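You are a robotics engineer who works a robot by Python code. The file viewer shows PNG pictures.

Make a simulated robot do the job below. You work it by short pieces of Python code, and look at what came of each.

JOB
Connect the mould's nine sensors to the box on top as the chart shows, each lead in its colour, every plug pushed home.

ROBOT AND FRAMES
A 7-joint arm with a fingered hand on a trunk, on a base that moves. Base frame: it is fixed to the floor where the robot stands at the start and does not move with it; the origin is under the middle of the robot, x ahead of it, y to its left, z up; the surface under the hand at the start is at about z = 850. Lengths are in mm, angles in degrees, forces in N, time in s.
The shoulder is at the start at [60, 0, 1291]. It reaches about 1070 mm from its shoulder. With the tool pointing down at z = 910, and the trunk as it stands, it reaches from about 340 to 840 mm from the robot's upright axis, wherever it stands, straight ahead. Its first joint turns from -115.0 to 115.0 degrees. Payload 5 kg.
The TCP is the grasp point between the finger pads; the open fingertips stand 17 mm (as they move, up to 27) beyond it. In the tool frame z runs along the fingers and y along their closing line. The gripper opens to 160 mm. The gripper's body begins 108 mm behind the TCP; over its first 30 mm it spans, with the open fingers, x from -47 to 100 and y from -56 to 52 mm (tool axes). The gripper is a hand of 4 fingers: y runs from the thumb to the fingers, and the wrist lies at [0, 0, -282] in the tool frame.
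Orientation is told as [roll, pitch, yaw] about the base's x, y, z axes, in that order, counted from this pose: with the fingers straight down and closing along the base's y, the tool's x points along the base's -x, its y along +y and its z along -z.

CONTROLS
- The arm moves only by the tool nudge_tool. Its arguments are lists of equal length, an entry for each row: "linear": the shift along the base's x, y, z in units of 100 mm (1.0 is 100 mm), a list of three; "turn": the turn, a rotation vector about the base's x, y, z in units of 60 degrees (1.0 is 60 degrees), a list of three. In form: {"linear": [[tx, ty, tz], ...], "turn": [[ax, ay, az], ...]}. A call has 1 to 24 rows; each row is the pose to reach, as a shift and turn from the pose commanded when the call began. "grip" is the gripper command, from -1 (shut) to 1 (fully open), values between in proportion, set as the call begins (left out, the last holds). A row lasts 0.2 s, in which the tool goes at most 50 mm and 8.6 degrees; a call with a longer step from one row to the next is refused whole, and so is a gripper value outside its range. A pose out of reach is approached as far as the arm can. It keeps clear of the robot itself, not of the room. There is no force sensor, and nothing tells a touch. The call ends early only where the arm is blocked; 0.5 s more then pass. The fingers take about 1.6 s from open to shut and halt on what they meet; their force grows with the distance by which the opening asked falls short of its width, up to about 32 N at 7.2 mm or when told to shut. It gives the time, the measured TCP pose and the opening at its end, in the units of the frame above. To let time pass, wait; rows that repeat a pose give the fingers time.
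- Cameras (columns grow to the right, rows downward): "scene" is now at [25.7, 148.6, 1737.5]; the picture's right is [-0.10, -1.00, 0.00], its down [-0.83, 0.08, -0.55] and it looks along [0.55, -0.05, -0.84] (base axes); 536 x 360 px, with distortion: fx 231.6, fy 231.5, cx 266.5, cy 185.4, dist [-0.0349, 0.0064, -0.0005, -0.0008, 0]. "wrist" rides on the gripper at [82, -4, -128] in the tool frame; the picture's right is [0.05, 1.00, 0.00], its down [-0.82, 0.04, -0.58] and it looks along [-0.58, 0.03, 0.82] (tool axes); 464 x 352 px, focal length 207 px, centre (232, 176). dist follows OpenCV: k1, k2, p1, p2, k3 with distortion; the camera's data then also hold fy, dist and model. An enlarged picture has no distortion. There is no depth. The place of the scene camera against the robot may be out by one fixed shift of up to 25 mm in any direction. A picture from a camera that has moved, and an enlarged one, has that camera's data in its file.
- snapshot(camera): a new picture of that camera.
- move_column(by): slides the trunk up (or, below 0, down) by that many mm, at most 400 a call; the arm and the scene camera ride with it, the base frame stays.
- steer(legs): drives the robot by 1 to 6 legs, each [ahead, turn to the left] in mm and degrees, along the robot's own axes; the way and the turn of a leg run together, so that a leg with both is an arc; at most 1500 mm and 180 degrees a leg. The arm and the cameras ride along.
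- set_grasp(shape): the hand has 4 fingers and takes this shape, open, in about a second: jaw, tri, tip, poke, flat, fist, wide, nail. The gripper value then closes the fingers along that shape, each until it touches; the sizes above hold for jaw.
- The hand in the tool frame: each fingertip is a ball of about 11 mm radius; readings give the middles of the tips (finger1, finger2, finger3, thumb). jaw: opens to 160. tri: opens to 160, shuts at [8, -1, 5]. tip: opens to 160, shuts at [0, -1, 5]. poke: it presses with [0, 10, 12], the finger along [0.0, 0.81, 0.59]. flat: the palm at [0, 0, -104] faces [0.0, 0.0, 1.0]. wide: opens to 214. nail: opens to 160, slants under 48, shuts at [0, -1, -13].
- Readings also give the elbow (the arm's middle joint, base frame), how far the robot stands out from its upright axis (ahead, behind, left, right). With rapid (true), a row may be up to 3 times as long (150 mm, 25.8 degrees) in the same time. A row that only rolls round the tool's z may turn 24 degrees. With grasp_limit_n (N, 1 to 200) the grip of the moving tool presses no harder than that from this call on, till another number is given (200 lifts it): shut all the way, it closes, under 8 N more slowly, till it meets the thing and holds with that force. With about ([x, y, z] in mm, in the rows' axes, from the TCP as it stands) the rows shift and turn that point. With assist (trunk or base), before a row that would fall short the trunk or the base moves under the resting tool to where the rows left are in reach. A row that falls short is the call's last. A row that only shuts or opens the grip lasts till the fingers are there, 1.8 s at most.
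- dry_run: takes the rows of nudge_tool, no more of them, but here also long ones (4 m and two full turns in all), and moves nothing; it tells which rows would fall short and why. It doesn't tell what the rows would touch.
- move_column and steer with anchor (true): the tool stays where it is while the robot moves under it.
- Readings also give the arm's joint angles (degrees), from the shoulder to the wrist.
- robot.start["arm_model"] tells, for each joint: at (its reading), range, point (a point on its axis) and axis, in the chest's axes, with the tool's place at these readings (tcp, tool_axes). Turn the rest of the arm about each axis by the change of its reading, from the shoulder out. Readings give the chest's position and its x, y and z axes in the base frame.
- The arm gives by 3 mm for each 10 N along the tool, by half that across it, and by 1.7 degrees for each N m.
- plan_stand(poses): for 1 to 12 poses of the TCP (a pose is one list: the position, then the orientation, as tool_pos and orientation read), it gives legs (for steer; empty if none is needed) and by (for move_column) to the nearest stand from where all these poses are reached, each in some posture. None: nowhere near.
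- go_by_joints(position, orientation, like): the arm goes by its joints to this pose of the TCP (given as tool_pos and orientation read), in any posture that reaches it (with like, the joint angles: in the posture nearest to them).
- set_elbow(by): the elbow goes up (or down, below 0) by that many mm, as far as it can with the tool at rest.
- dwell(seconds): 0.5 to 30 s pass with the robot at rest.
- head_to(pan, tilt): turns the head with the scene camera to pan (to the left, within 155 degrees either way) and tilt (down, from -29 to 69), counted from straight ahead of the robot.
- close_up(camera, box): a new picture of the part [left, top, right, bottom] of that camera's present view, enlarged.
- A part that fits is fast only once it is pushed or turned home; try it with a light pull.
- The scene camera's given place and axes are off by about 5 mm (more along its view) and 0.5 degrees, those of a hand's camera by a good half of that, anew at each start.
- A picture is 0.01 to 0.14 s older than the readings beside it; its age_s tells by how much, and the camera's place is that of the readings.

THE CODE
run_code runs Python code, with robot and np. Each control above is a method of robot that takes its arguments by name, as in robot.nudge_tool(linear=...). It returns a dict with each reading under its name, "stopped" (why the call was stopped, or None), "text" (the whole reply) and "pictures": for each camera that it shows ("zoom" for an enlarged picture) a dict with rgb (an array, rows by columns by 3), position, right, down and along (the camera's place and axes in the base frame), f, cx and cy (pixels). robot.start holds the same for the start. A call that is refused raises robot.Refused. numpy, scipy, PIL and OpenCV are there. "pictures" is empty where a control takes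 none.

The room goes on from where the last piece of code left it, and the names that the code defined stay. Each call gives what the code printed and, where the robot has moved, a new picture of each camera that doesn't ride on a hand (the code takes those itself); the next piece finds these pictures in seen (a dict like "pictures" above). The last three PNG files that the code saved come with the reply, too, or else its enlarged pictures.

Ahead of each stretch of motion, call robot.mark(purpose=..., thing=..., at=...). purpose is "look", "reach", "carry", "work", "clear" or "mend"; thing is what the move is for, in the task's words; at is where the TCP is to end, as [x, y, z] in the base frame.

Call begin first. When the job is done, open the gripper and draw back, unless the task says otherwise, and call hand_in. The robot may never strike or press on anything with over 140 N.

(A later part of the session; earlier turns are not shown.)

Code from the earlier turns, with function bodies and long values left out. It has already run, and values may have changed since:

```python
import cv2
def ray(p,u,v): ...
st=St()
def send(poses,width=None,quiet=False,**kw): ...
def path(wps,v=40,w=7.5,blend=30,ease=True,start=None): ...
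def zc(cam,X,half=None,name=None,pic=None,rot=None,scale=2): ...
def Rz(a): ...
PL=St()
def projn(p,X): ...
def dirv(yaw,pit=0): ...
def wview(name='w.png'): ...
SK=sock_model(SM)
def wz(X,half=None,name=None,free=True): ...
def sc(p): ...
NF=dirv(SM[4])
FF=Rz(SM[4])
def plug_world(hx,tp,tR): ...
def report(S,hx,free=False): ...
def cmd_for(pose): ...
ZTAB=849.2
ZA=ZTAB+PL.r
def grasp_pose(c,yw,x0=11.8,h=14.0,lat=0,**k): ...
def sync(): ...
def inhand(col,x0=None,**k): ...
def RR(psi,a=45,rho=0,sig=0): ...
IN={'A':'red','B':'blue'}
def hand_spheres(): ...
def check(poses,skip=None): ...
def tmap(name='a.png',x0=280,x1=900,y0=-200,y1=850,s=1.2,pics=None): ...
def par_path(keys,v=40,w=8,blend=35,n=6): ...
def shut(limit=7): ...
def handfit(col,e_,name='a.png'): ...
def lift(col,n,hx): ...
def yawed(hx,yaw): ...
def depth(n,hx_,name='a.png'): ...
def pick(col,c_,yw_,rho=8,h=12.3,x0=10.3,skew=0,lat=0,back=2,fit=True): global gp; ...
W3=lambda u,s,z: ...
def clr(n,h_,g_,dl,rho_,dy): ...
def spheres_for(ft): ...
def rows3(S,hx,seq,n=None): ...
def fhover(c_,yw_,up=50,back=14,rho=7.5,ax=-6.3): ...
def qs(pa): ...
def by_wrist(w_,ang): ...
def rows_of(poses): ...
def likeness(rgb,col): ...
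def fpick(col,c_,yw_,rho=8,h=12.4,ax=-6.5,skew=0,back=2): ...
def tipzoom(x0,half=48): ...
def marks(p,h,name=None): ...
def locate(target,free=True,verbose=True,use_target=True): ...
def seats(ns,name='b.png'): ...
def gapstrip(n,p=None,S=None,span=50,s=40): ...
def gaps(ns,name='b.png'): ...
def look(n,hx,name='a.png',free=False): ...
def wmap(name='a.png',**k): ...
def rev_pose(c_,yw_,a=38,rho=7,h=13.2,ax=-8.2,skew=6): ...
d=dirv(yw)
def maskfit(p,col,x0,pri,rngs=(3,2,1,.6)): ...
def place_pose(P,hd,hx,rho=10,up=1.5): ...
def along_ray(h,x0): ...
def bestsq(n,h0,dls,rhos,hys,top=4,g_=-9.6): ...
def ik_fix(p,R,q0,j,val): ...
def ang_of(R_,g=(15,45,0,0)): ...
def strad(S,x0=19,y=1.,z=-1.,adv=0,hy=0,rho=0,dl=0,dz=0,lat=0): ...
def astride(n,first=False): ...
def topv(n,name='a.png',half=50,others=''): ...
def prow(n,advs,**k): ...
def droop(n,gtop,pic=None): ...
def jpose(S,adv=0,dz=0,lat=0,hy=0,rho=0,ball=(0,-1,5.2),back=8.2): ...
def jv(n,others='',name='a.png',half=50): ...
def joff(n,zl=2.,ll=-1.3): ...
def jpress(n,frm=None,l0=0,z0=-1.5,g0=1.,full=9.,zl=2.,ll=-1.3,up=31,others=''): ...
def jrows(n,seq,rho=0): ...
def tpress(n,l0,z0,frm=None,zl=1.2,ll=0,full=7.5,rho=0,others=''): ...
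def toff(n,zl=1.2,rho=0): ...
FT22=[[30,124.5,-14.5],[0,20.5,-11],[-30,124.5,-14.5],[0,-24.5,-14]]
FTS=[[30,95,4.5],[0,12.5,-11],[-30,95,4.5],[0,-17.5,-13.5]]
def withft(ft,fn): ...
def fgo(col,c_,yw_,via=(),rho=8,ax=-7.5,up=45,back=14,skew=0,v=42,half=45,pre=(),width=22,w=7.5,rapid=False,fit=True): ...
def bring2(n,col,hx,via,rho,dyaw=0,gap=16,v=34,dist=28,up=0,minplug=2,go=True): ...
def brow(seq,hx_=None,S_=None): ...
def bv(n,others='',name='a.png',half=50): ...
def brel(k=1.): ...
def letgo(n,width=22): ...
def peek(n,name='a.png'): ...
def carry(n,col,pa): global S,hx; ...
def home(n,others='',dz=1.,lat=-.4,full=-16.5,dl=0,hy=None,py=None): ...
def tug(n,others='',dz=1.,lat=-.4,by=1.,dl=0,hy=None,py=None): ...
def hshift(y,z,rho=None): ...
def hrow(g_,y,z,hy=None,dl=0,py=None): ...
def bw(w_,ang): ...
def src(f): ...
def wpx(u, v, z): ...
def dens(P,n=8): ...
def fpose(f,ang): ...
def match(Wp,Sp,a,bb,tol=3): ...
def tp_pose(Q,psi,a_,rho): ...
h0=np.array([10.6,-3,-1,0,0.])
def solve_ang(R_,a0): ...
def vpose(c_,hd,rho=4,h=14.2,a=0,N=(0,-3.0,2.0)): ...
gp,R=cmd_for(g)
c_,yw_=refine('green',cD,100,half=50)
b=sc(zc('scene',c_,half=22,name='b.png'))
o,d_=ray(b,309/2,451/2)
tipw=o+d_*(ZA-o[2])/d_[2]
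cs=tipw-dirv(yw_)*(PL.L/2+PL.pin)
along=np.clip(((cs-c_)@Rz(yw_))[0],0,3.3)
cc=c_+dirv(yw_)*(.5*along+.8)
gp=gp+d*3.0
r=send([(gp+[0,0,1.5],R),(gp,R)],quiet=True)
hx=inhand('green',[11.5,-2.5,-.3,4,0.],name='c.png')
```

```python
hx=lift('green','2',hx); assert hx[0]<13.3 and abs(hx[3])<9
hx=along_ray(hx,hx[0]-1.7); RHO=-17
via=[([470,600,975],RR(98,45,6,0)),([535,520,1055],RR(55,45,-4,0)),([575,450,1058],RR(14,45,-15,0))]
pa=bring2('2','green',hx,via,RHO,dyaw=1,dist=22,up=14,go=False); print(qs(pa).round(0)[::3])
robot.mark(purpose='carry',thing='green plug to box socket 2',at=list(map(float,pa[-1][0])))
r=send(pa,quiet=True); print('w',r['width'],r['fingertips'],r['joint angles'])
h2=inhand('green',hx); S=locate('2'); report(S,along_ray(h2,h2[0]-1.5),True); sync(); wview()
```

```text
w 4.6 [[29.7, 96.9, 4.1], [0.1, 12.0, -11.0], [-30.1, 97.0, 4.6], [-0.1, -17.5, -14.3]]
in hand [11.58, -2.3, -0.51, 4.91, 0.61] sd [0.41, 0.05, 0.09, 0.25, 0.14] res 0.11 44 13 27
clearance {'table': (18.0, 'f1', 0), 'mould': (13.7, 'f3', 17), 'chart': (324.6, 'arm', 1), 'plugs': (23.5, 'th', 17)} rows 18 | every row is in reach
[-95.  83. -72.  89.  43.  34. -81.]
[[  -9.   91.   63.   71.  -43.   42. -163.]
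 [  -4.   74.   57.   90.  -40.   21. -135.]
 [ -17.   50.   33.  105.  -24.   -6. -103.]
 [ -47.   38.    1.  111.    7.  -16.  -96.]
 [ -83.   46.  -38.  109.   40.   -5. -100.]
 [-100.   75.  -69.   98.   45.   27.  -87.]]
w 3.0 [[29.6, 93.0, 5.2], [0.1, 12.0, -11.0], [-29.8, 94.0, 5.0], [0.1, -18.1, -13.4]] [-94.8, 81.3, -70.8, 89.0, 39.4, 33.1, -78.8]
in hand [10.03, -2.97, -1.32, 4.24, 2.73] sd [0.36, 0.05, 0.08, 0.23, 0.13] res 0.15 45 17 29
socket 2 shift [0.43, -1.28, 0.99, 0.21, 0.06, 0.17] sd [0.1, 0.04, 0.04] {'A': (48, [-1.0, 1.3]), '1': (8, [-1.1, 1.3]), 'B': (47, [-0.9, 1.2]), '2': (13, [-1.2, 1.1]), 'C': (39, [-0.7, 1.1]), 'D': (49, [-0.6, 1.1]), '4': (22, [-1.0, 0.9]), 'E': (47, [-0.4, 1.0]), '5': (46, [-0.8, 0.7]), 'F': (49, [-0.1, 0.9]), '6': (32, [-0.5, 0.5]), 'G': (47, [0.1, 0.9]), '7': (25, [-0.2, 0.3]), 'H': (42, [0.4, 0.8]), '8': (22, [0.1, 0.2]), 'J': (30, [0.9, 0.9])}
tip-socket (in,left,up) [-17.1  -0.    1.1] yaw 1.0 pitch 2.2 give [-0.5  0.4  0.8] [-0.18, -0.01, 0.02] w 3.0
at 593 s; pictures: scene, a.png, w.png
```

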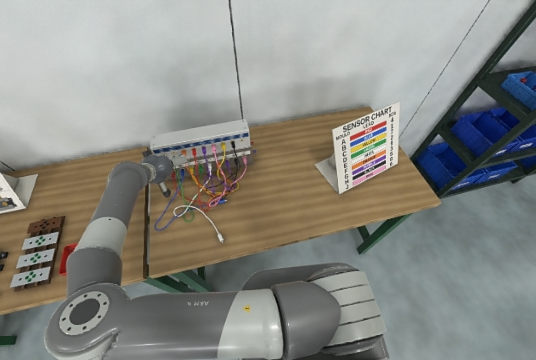

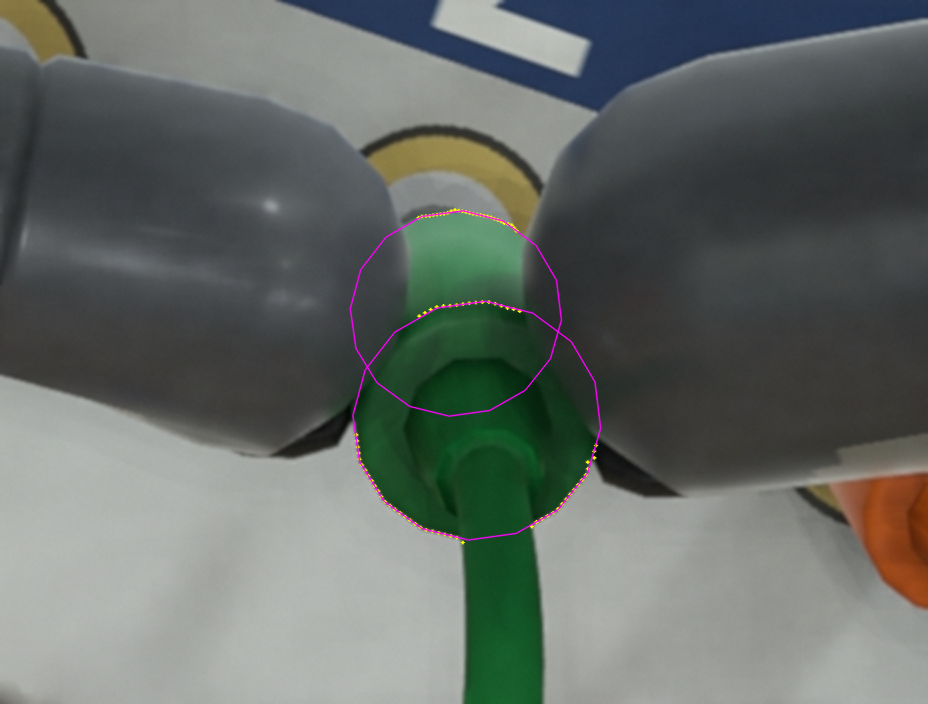

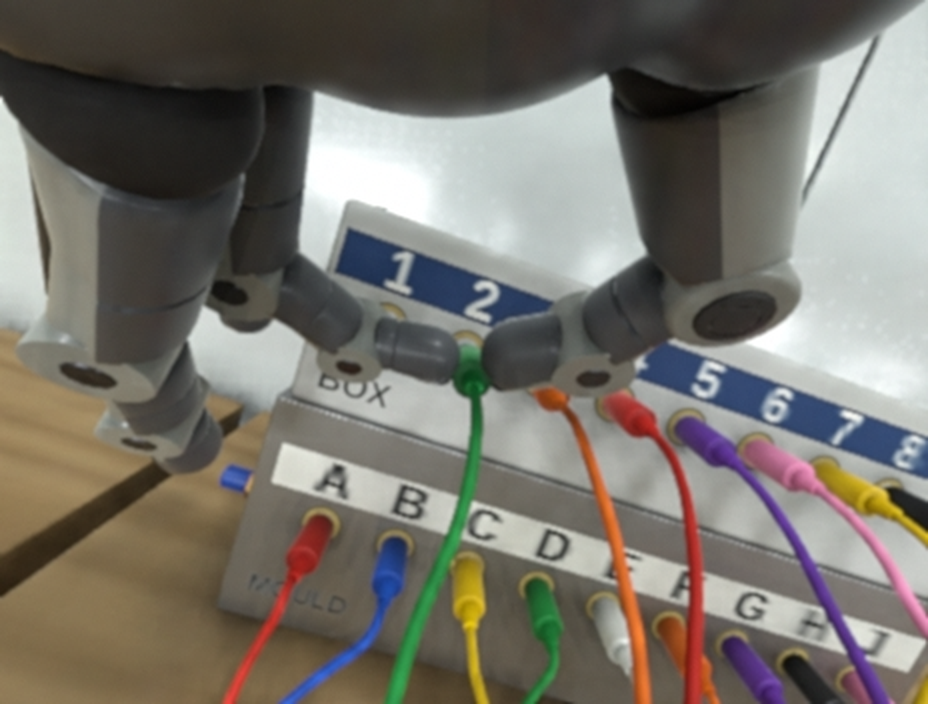

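```python
hx=along_ray(h2,9.2); HY=-3.5; print(hx)
robot.mark(purpose='work',thing='push green plug into box socket 2',at=list(map(float,SK['2']-NF*24)))
send(brow([(8,0,HY,RHO,0,None,0),(2.5,0,HY,RHO,0,None,0),(0,0,HY,RHO,0,None,0),(-3.2,0,HY,RHO,0,None,0)]),quiet=True)
h3=inhand('green',hx); IN['2']='green'; S2=locate('2',free=False,verbose=False); del IN['2']
tip,d_=plug_world(along_ray(h3,9.2),st.tp,st.tR); print(((tip-S2)@FF).round(2),np.degrees(d_@FF).round(1),'give',((st.tp-st.p-st.dp)@FF).round(1),st.last['width'])
zc('scene',SK['2']-NF*15,half=22,name='b.png')
```

```text
[ 9.2 -3.  -1.1  4.2  2.7]
in hand [9.8, -3.0, -1.38, 3.2, 2.6] sd [0.36, 0.05, 0.08, 0.23, 0.13] res 0.13 45 16 28
[ 2.1 -0.2  0.2] [57.3 -0.4 -0.2] give [-1.3  0.1  1. ] 3.7
at 595 s; pictures: scene, a.png, b.png
```

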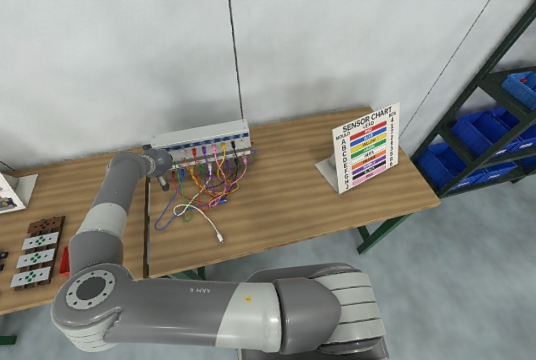

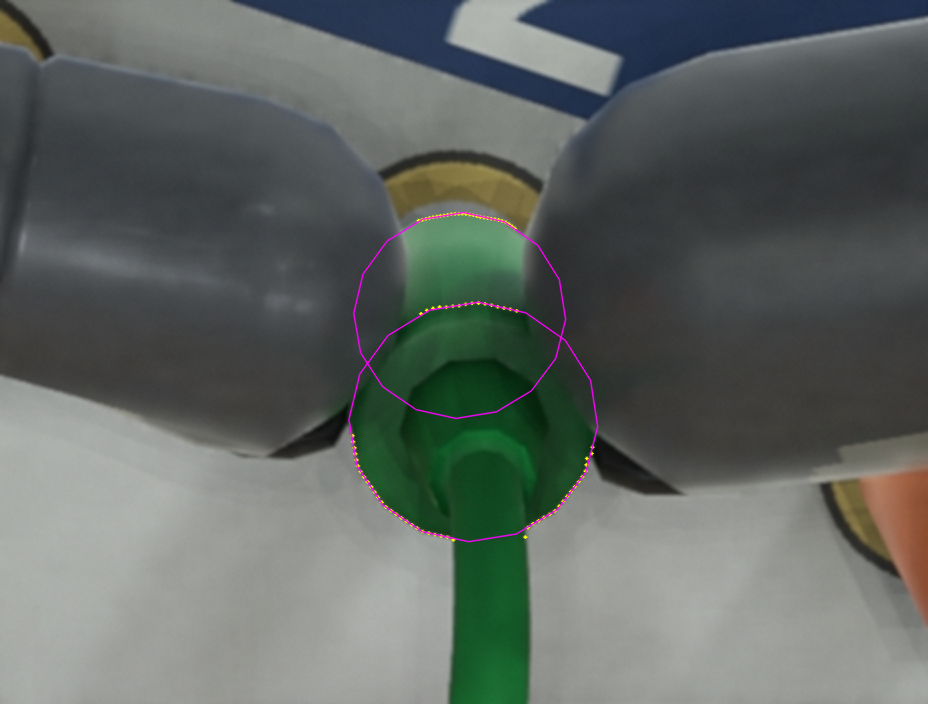

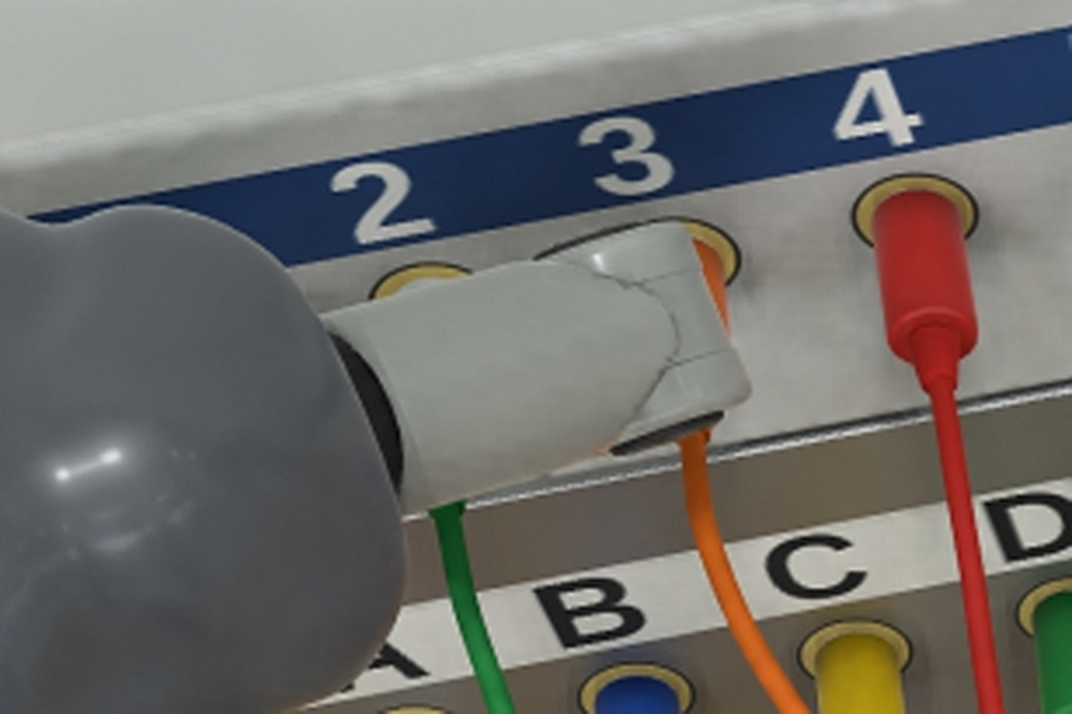

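```python
send(brow([(g_,0,HY,RHO,.4*k,None,.4*k) for g_,k in ((-6,.3),(-9.5,.55),(-13,.8),(-16.5,1))]),quiet=True); IN['2']='green'
v=depth('2',hx,name='c.png'); h3=inhand('green',hx,name=None); st.stop=-16.5-((st.tp-st.p-st.dp)@FF)[0]; print(st.stop)
```

```text
nails from socket [-22.4   0.1   0.3] depth 9.8 give by reading [-6.4  0.2 -0.1] w 2.9 f -19.4
in hand [9.48, -3.06, -1.33, 3.63, 2.59] sd [0.35, 0.05, 0.08, 0.22, 0.13] res 0.12 45 17 29
-10.117278294814026
at 596 s; pictures: scene, c.png
```

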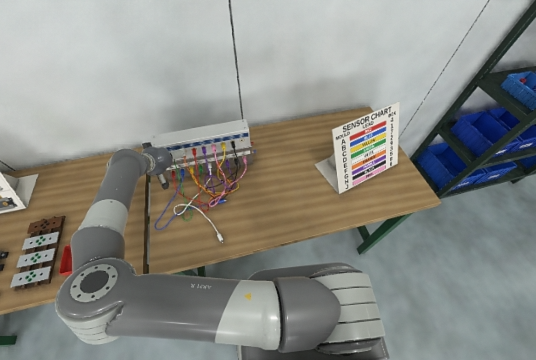

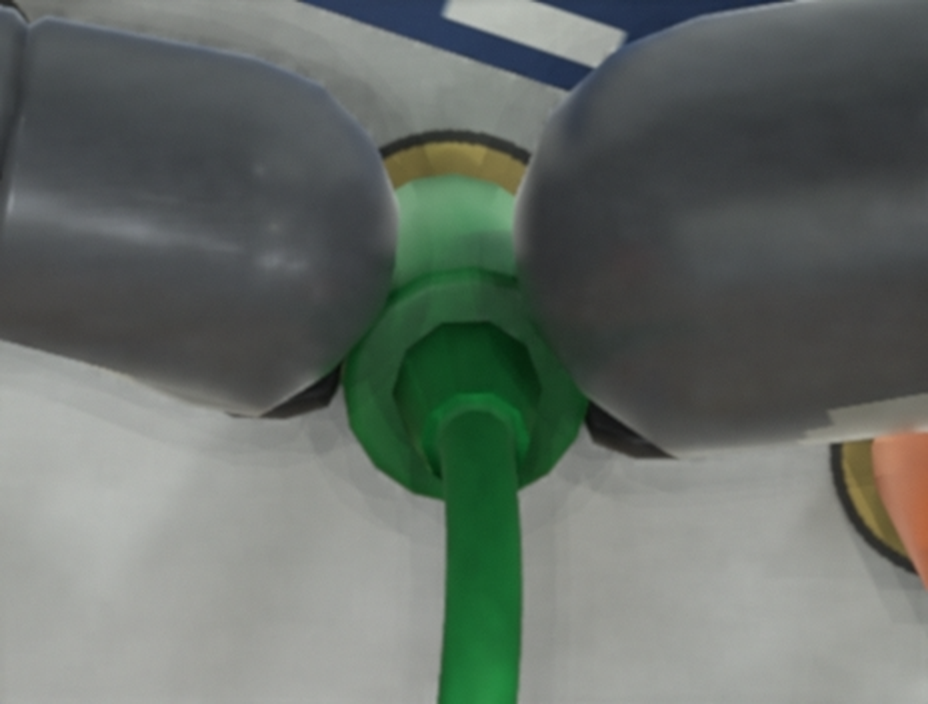

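```python
robot.mark(purpose='work',thing='light pull on green plug in box socket 2',at=list(map(float,SK['2']-NF*25)))
send(brow([(st.stop-2.5,0,HY,RHO,.3,None,.3),(st.stop+1,0,HY,RHO,.2,None,.1)]),quiet=True); v=depth('2',hx,name=None)
if v[0]>-23.4:
    r=letgo('2',width=19); sync(); locate('2',verbose=False); zc('scene',SK['3']-NF*15,half=25,name='a.png'); wview(); tmap('c.png',280,860,-220,760,1.1)
```

```text
nails from socket [-22.7  -0.1   0.5] depth 9.5 give by reading [0.5 0.8 0.1] w 2.1 f -18.7
at 599 s; pictures: scene, a.png, w.png, c.png
```

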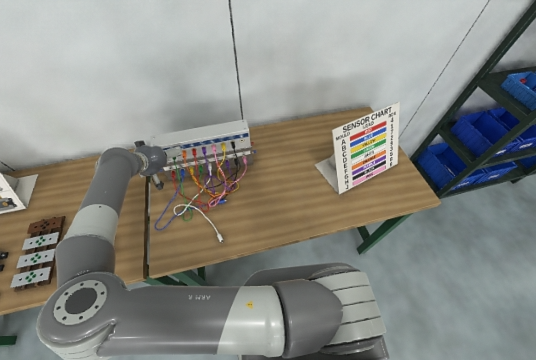

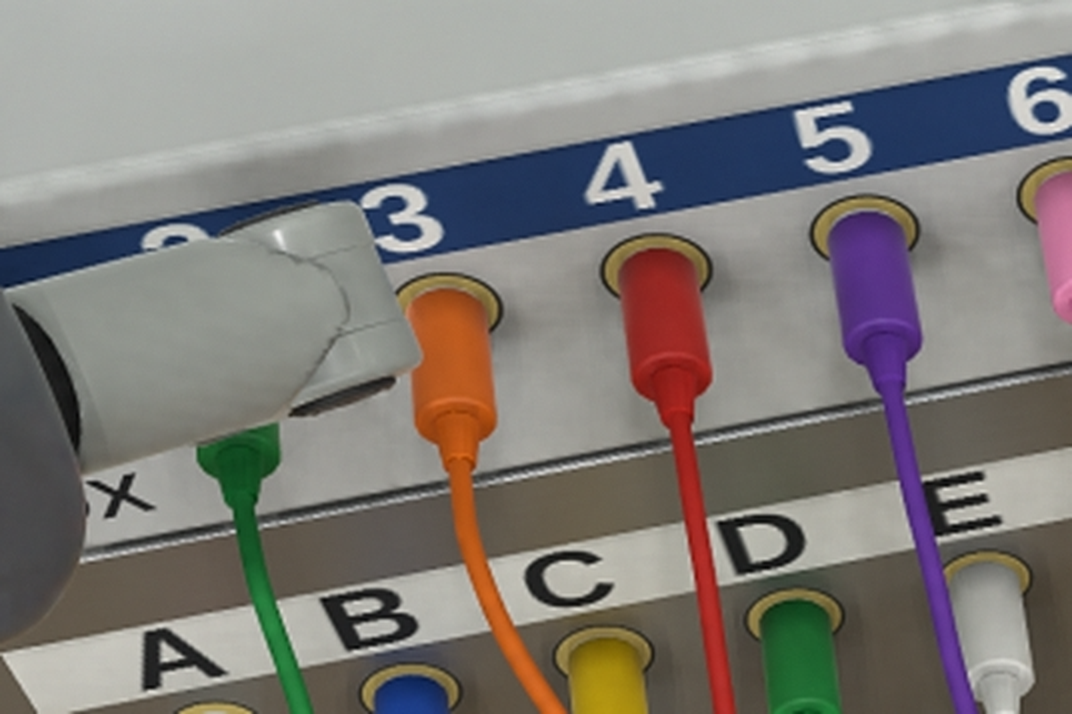

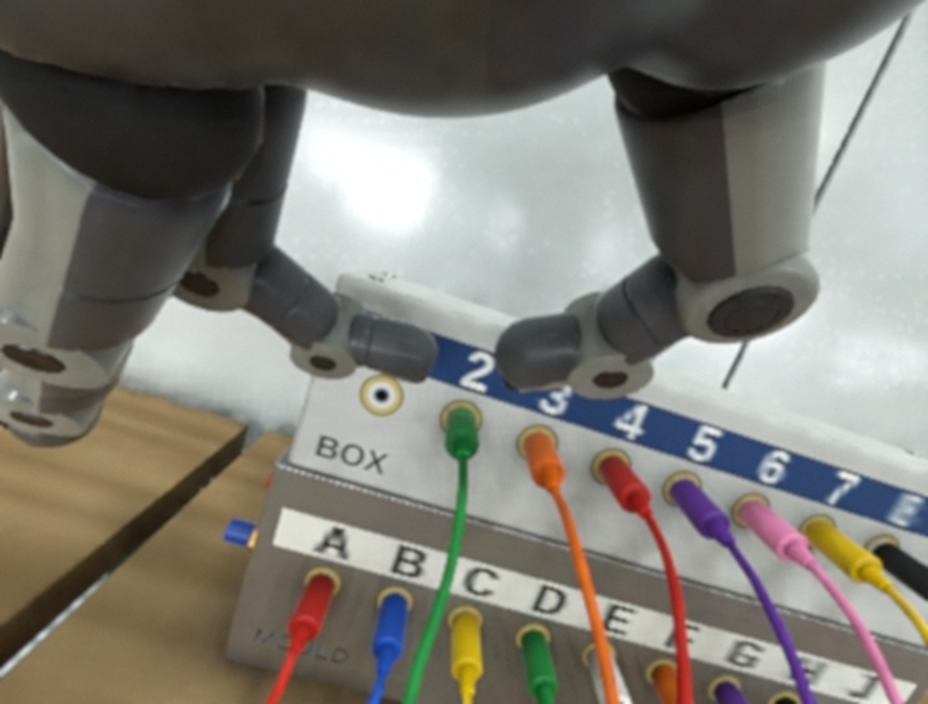

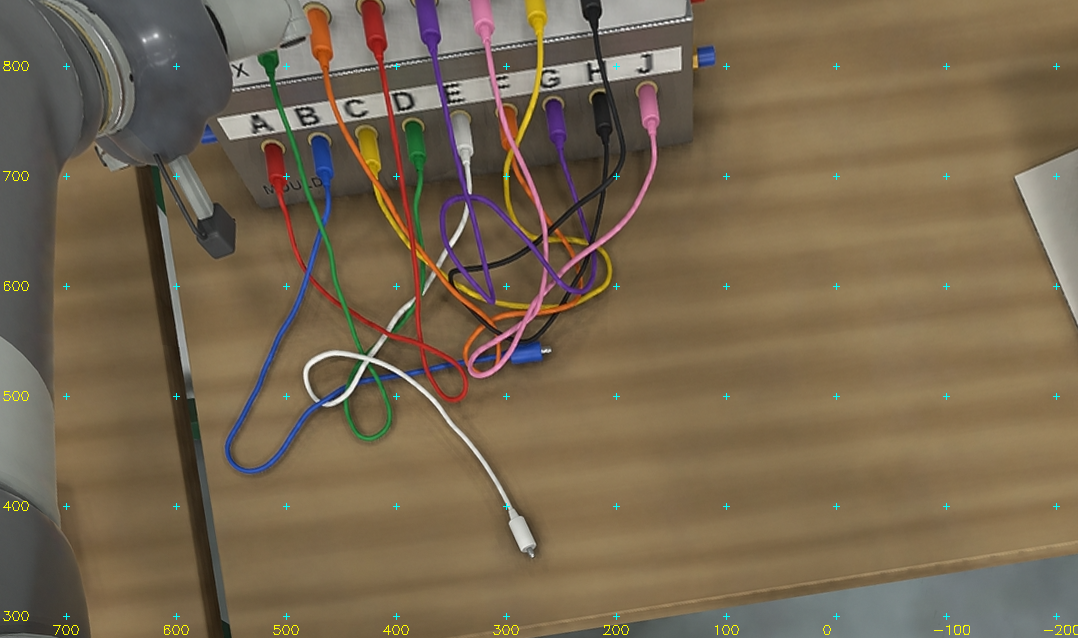

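```python
zc('scene',[510,420,860],half=22,name='a.png'); zc('scene',[520,320,870],half=22,name='b.png'); zc('scene',[500,400,870],half=45,name='c.png')
```

```text
at 599 s; pictures: a.png, b.png, c.png
```

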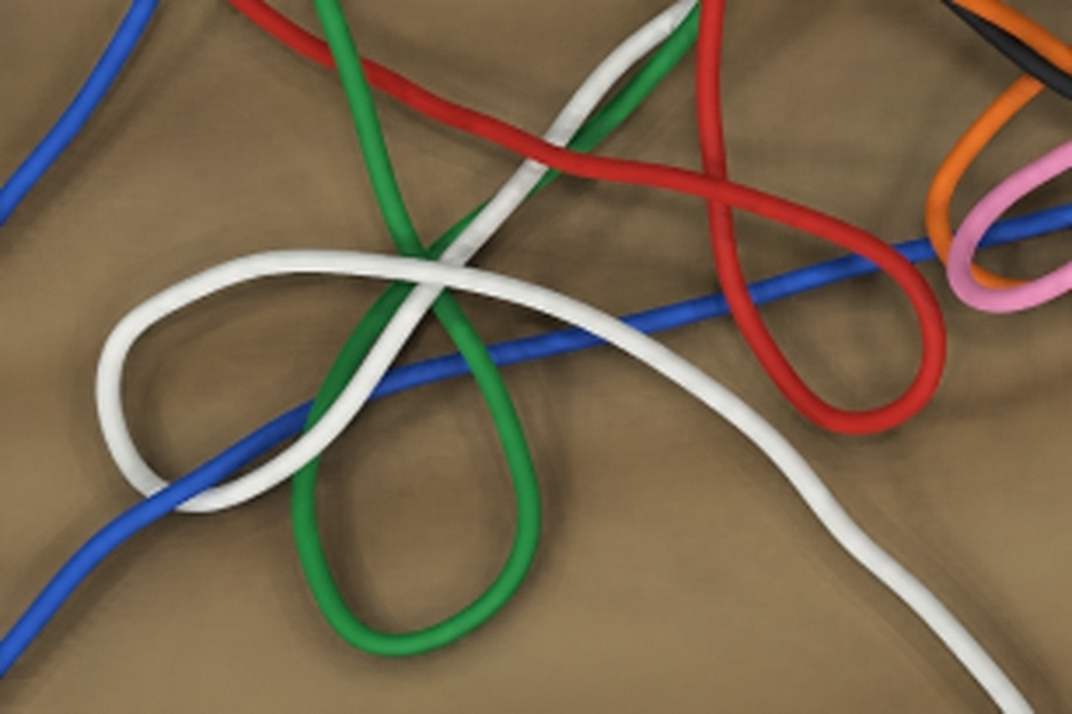

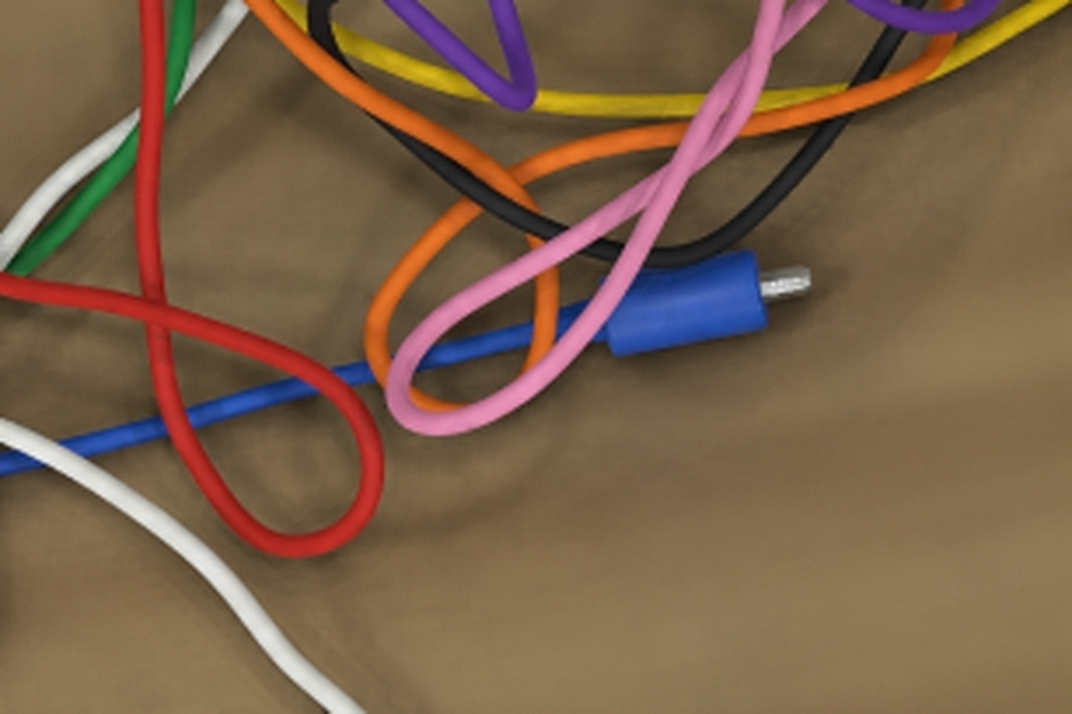

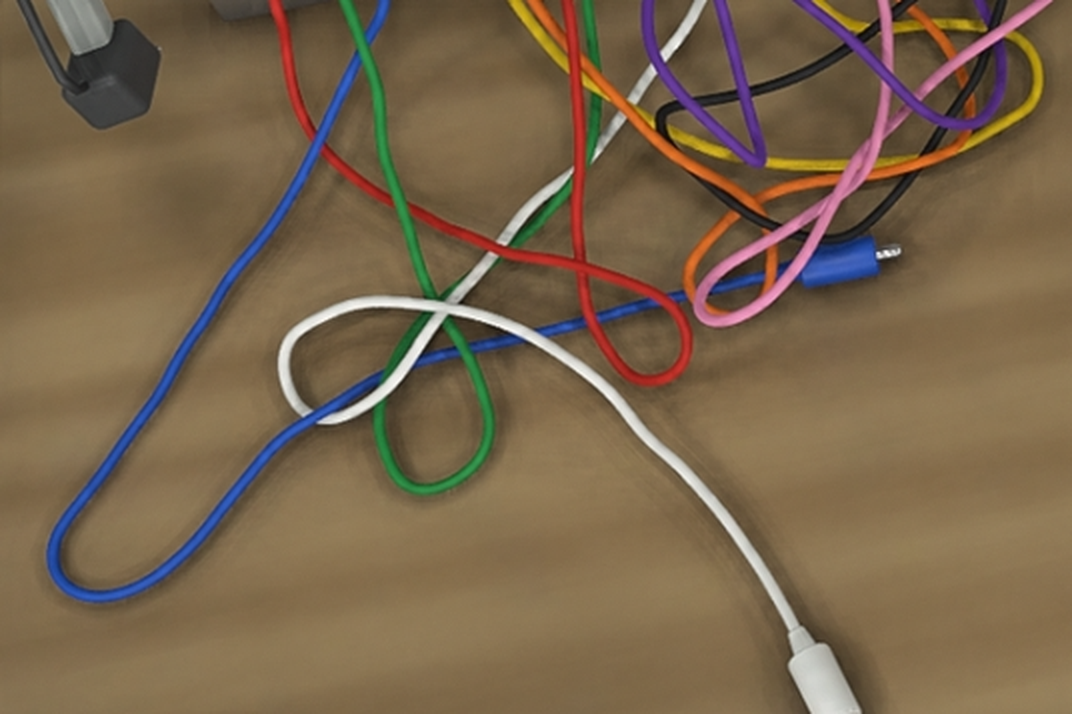

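```python
b=sc(zc('scene',[480,485,852],half=22))
def on_tab(p,u,v,z=ZTAB+2): o,d_=ray(p,u,v); return o+d_*(z-o[2])/d_[2]
def strand(p,col,X0,yaw,half=14,z=ZTAB+2,wid=9):
    """centre line of a cord near X0, on the plane z"""
    lk=likeness(p['rgb'],col).astype(np.float32); out=[]
    for s in np.linspace(-half,half,9):
        t=np.linspace(-wid,wid,73); X=np.r_[X0[:2],z]+dirv(yaw)*s+t[:,None]*dirv(yaw+90); uv=(projn(p,X)-.5).astype(np.float32)
        w_=cv2.remap(lk,uv[:,:1],uv[:,1:],cv2.INTER_LINEAR)[:,0]; w_=np.clip(w_-(w_.max()+w_.min())/2,0,None); out.append((s,(w_@t)/w_.sum()))
    out=np.array(out); k=np.polyfit(out[:,0],out[:,1],1); return np.r_[X0[:2],z]+dirv(yaw+90)*k[1],yaw+np.degrees(np.arctan(k[0])),out[:,1].round(1)
G1,yw1,e=strand(b,'blue',np.array([472,490,852.]),-45); print(G1,yw1,e)
G1,yw1,e=strand(b,'blue',G1,yw1); print(G1,yw1,e)
a0=solve_ang(st.R,[5,45,-17,0]); g=cmd_for(vpose(G1,yw1,rho=4,h=14.4))
keys=[(st.p,a0),(st.p+[-45,22,22],(0,38,-10,0)),([520,505,1030],(-25,16,0,0)),(g[0]+[4,2,75],(yw1,2,4,0)),(g[0]+[0,0,28],(yw1,0,4,0))]
pa=par_path(keys,v=36,w=7.5,blend=28); b_=withft(FT22,lambda:check(pa+[g])); print(qs(pa).round(0)[::3]); assert b_['ok']
robot.mark(purpose='reach',thing='blue lead, to draw its plug out from under the others',at=list(map(float,g[0])))
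r=send(pa,quiet=True,width=15,grasp_limit_n=200); print(r['width'],r['fingertips'],r['joint angles']); sync(); wview()
p=wz(G1,half=60,name='a.png'); print(strand(p,'blue',G1,yw1))
```

```text
[472.6 490.6 851.2] -33.653719345578 [-2.  -1.3 -0.5  0.2  0.9  1.7  2.3  3.   3.5]
[472.6 490.6 851.2] -33.90764318445926 [-0.   0.   0.   0.1  0.   0.1  0.   0.  -0.2]
clearance {'table': (3.6, 'th', 13), 'mould': (41.9, 'f2', 0), 'chart': (557.6, 'th', 0), 'plugs': (42.4, 'th', 0)} rows 14 | every row is in reach
[[-94.  77. -73.  86.  35.  43. -81.]
 [-93.  75. -74.  80.  32.  62. -73.]
 [-90.  74. -71.  76.  34.  75. -65.]
 [-88.  74. -64.  82.  47.  72. -63.]
 [-85.  78. -57.  83.  57.  67. -66.]]
14.4 [[30.3, 122.4, -12.6], [-0.5, 17.7, -11.7], [-30.1, 124.4, -14.9], [-0.3, -19.7, -13.9]] [-84.3, 77.5, -56.7, 83.0, 56.4, 66.9, -66.1]
(array([470.6, 487.7, 851.2]), np.float64(-35.66049725155062), array([-3.1, -3.3, -3.3, -3.5, -3.6, -3.6, -3.8, -3.9, -4. ]))
at 602 s; pictures: scene, w.png, a.png
```

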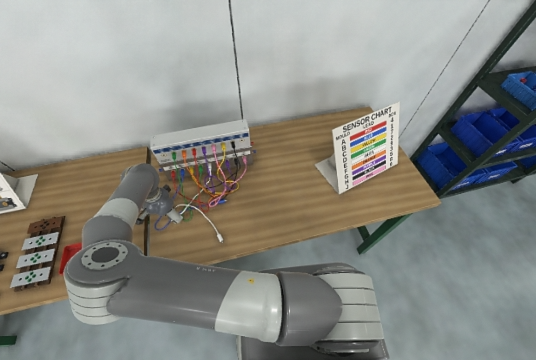

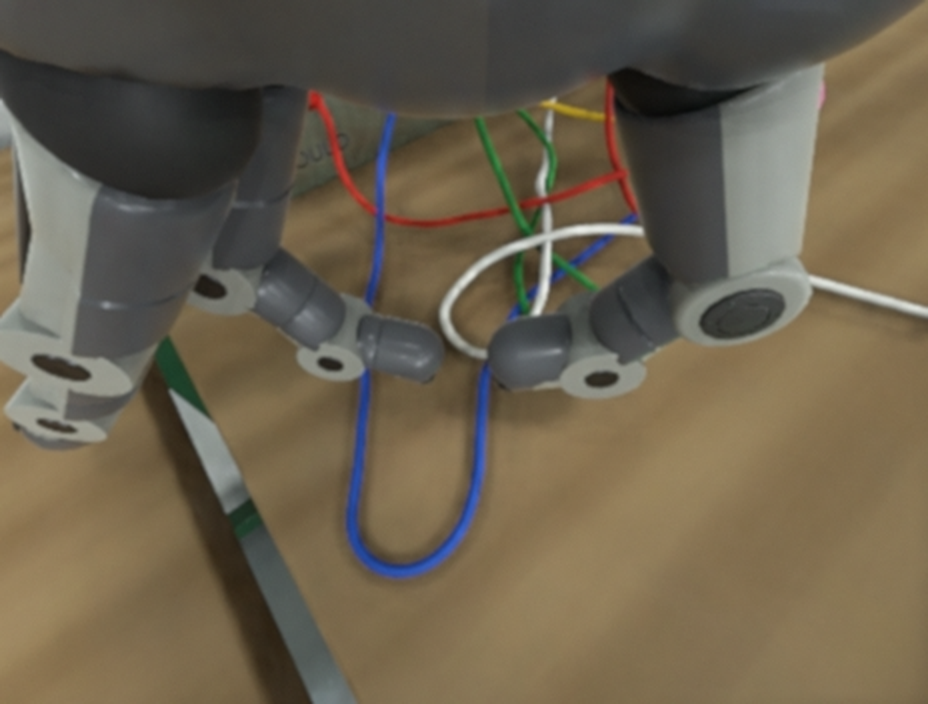

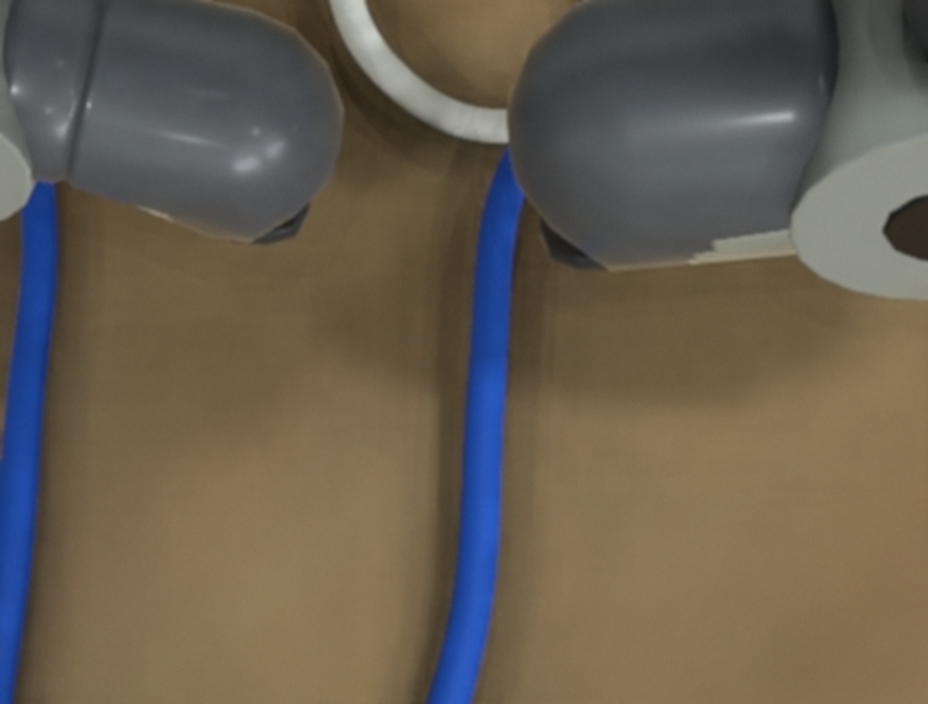

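```python
G1=np.array([470.6,487.9,851.]); yw1=-35.5
gp,R=cmd_for(vpose(G1,yw1,rho=6,h=14.8,N=(0,-3.4,2)))
send([(gp+[0,0,15],R),(gp+[0,0,5],R),(gp+[0,0,1],R),(gp,R)],quiet=True)
r=send([(gp,R)],width=0,grasp_limit_n=7,quiet=True); print(r['width'],r['fingertips'])
robot.mark(purpose='work',thing='draw the blue lead out from under the others',at=[450,640,880])
r=send([(gp+[-2,4,6],R),(gp+[-5,12,12],R),(gp+[-8,22,15],R)],quiet=True); print(r['width'],r['fingertips']); z=zc('wrist',st.p,half=55,name='a.png'); wview()
```

```text
0.0 [[30.0, 120.6, -10.6], [-0.4, 7.0, -9.4], [-30.1, 124.4, -14.9], [0.3, -10.4, -13.0]]
0.0 [[30.0, 104.4, 1.2], [1.0, 6.9, -9.7], [-30.0, 101.9, 1.2], [0.3, -10.4, -13.0]]
at 605 s; pictures: scene, a.png, w.png
```

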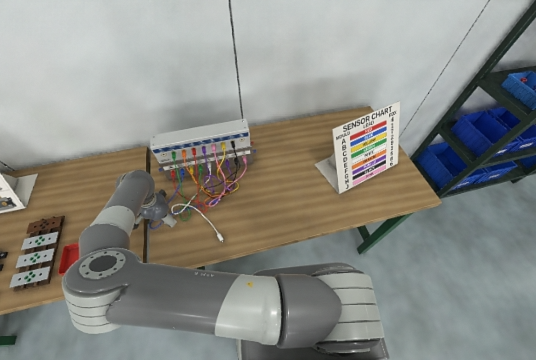

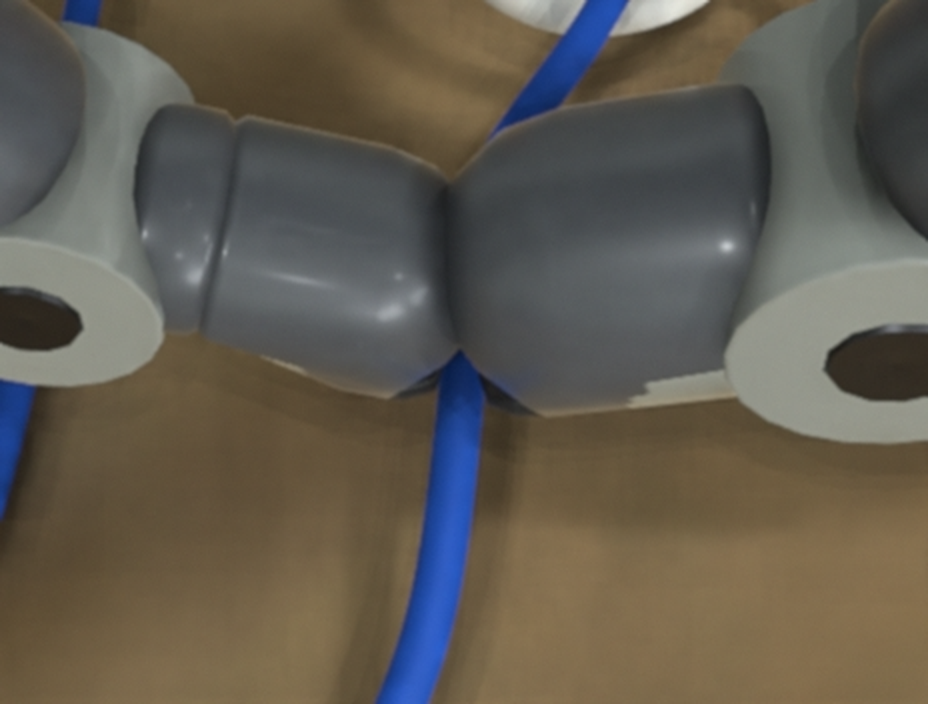

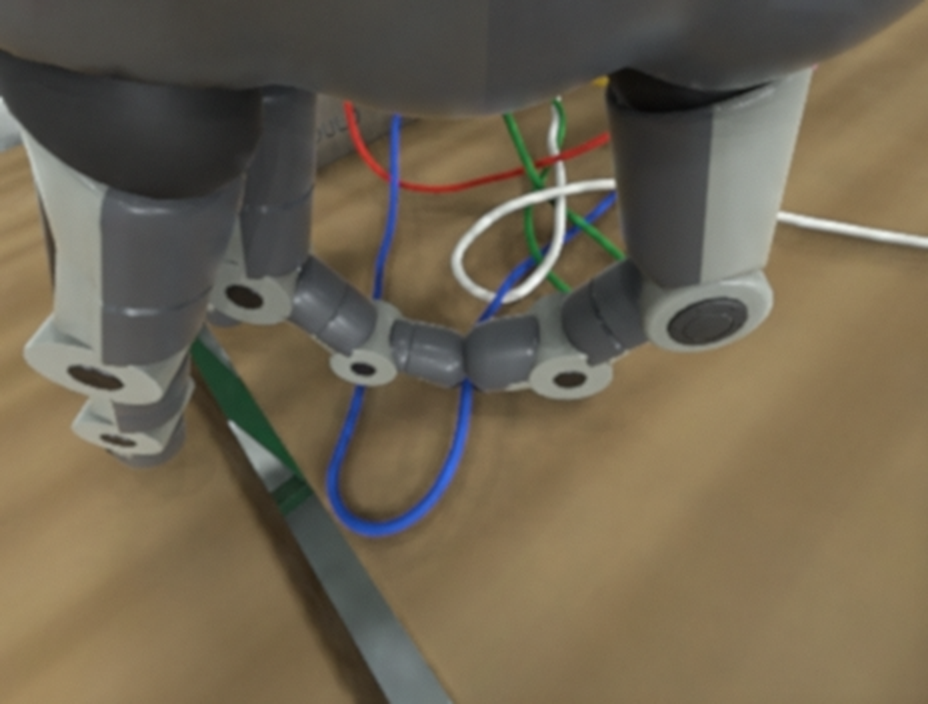

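```python
def ring(X,hd,a_=0,rho=9):
    R_=RR(hd,a_,rho,0); return cmd_for((np.array(X,float)-R_@np.array([0,-2,0.]),R_))
pa=path([ring([452,545,866],-45,-3),ring([444,590,866],-52,-7)],v=16,blend=10,ease=False); b_=check(pa); assert b_['ok']
r=send(pa,quiet=True,width=0,grasp_limit_n=15); print(r['width'],r['fingertips'],r['joint angles']); wview(); zc('scene',[500,400,870],half=40,name='c.png')
```

```text
clearance {'table': (16.6, 'th', 3), 'mould': (125.2, 'f3', 0), 'chart': (647.1, 'arm', 0), 'plugs': (121.8, 'f3', 0)} rows 6 | every row is in reach
0.0 [[29.7, 94.3, 4.5], [1.0, 6.9, -9.7], [-29.8, 95.1, 3.3], [0.3, -10.4, -13.0]] [-87.5, 82.8, -58.1, 74.4, 66.2, 65.6, -43.1]
at 607 s; pictures: scene, w.png, c.png
```

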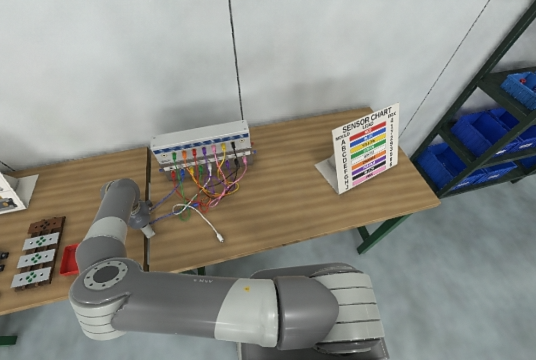

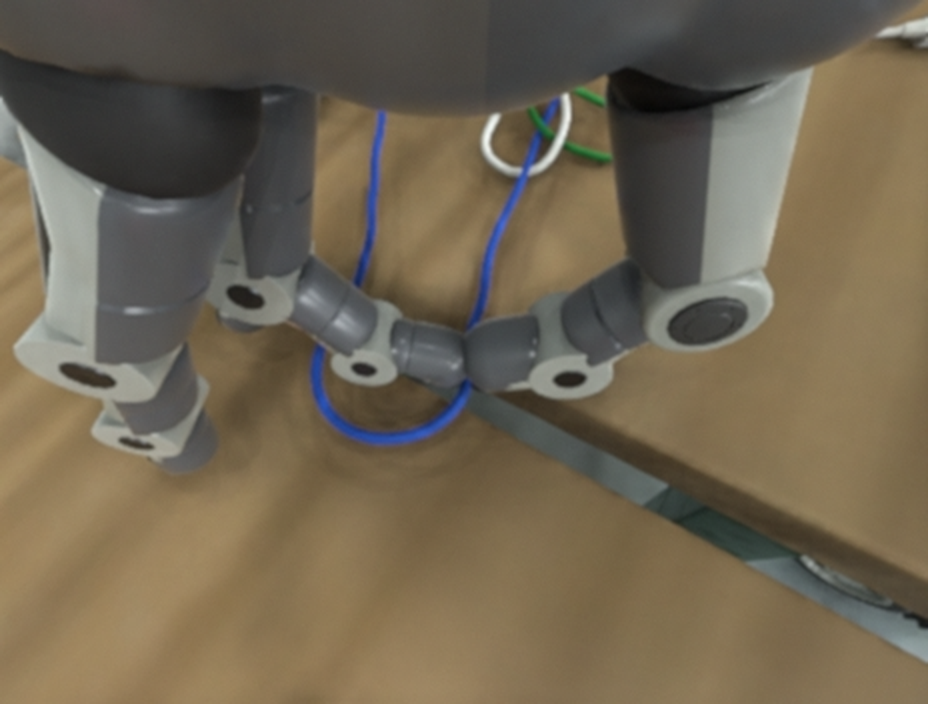

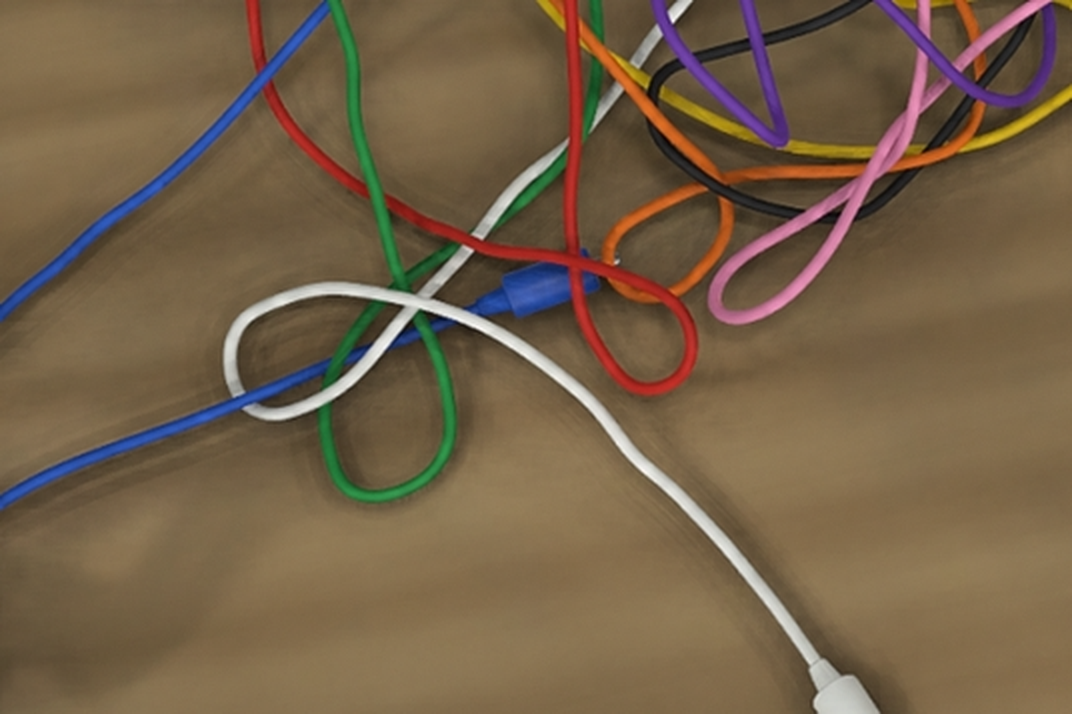

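```python
pa=path([ring([452,622,864],-60,-14),ring([466,662,864],-68,-22)],v=13,blend=10,ease=False); b_=check(pa); assert b_['ok']
r=send(pa,quiet=True); print(r['width'],r['joint angles']); wview(); zc('scene',[500,430,870],half=32,name='c.png')
```

```text
clearance {'table': (5.9, 'f3', 5), 'mould': (145.7, 'f3', 5), 'chart': (677.1, 'arm', 5), 'plugs': (157.5, 'f3', 0)} rows 6 | every row is in reach
0.0 [-79.9, 85.4, -55.2, 63.5, 77.5, 64.7, -32.1]
at 609 s; pictures: scene, w.png, c.png
```

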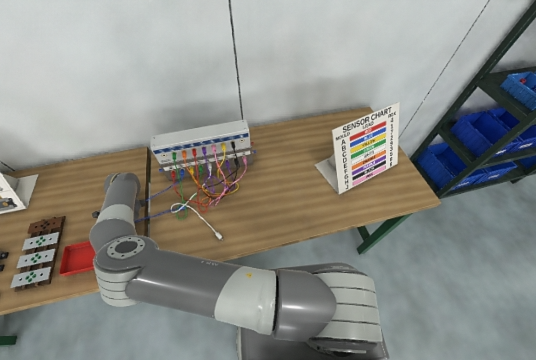

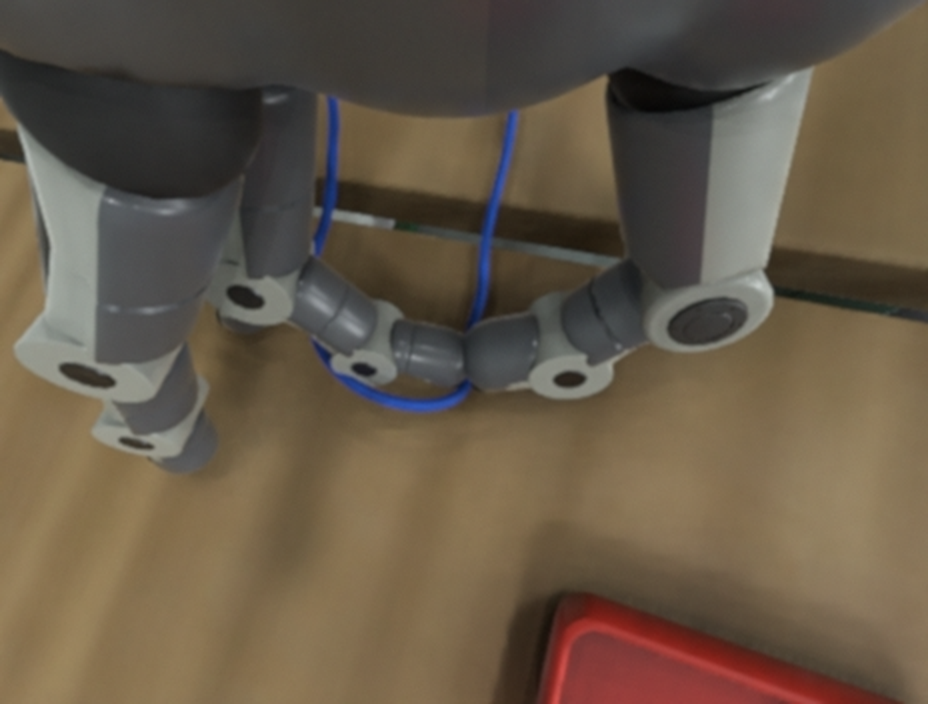

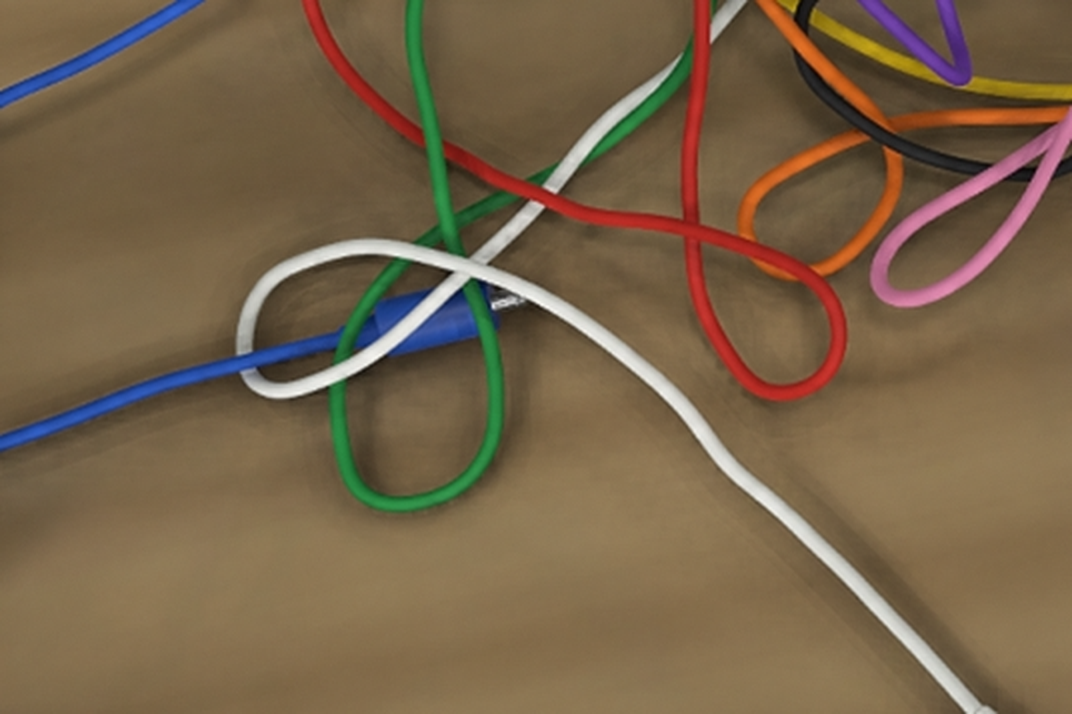

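```python
pa=path([ring([480,682,868],-70,-26),ring([505,700,915],-72,-30),ring([520,700,965],-74,-32)],v=13,blend=10,ease=False); b_=check(pa); assert b_['ok']
r=send(pa,quiet=True); print(r['width'],r['joint angles']); wview(); zc('scene',[510,470,880],half=36,name='c.png')
```

```text
clearance {'table': (6.4, 'f3', 0), 'mould': (109.1, 'palm', 10), 'chart': (656.3, 'arm', 10), 'plugs': (156.1, 'arm', 3)} rows 11 | every row is in reach
0.0 [-73.1, 79.8, -55.6, 57.2, 77.7, 69.7, -29.2]
at 612 s; pictures: scene, w.png, c.png
```

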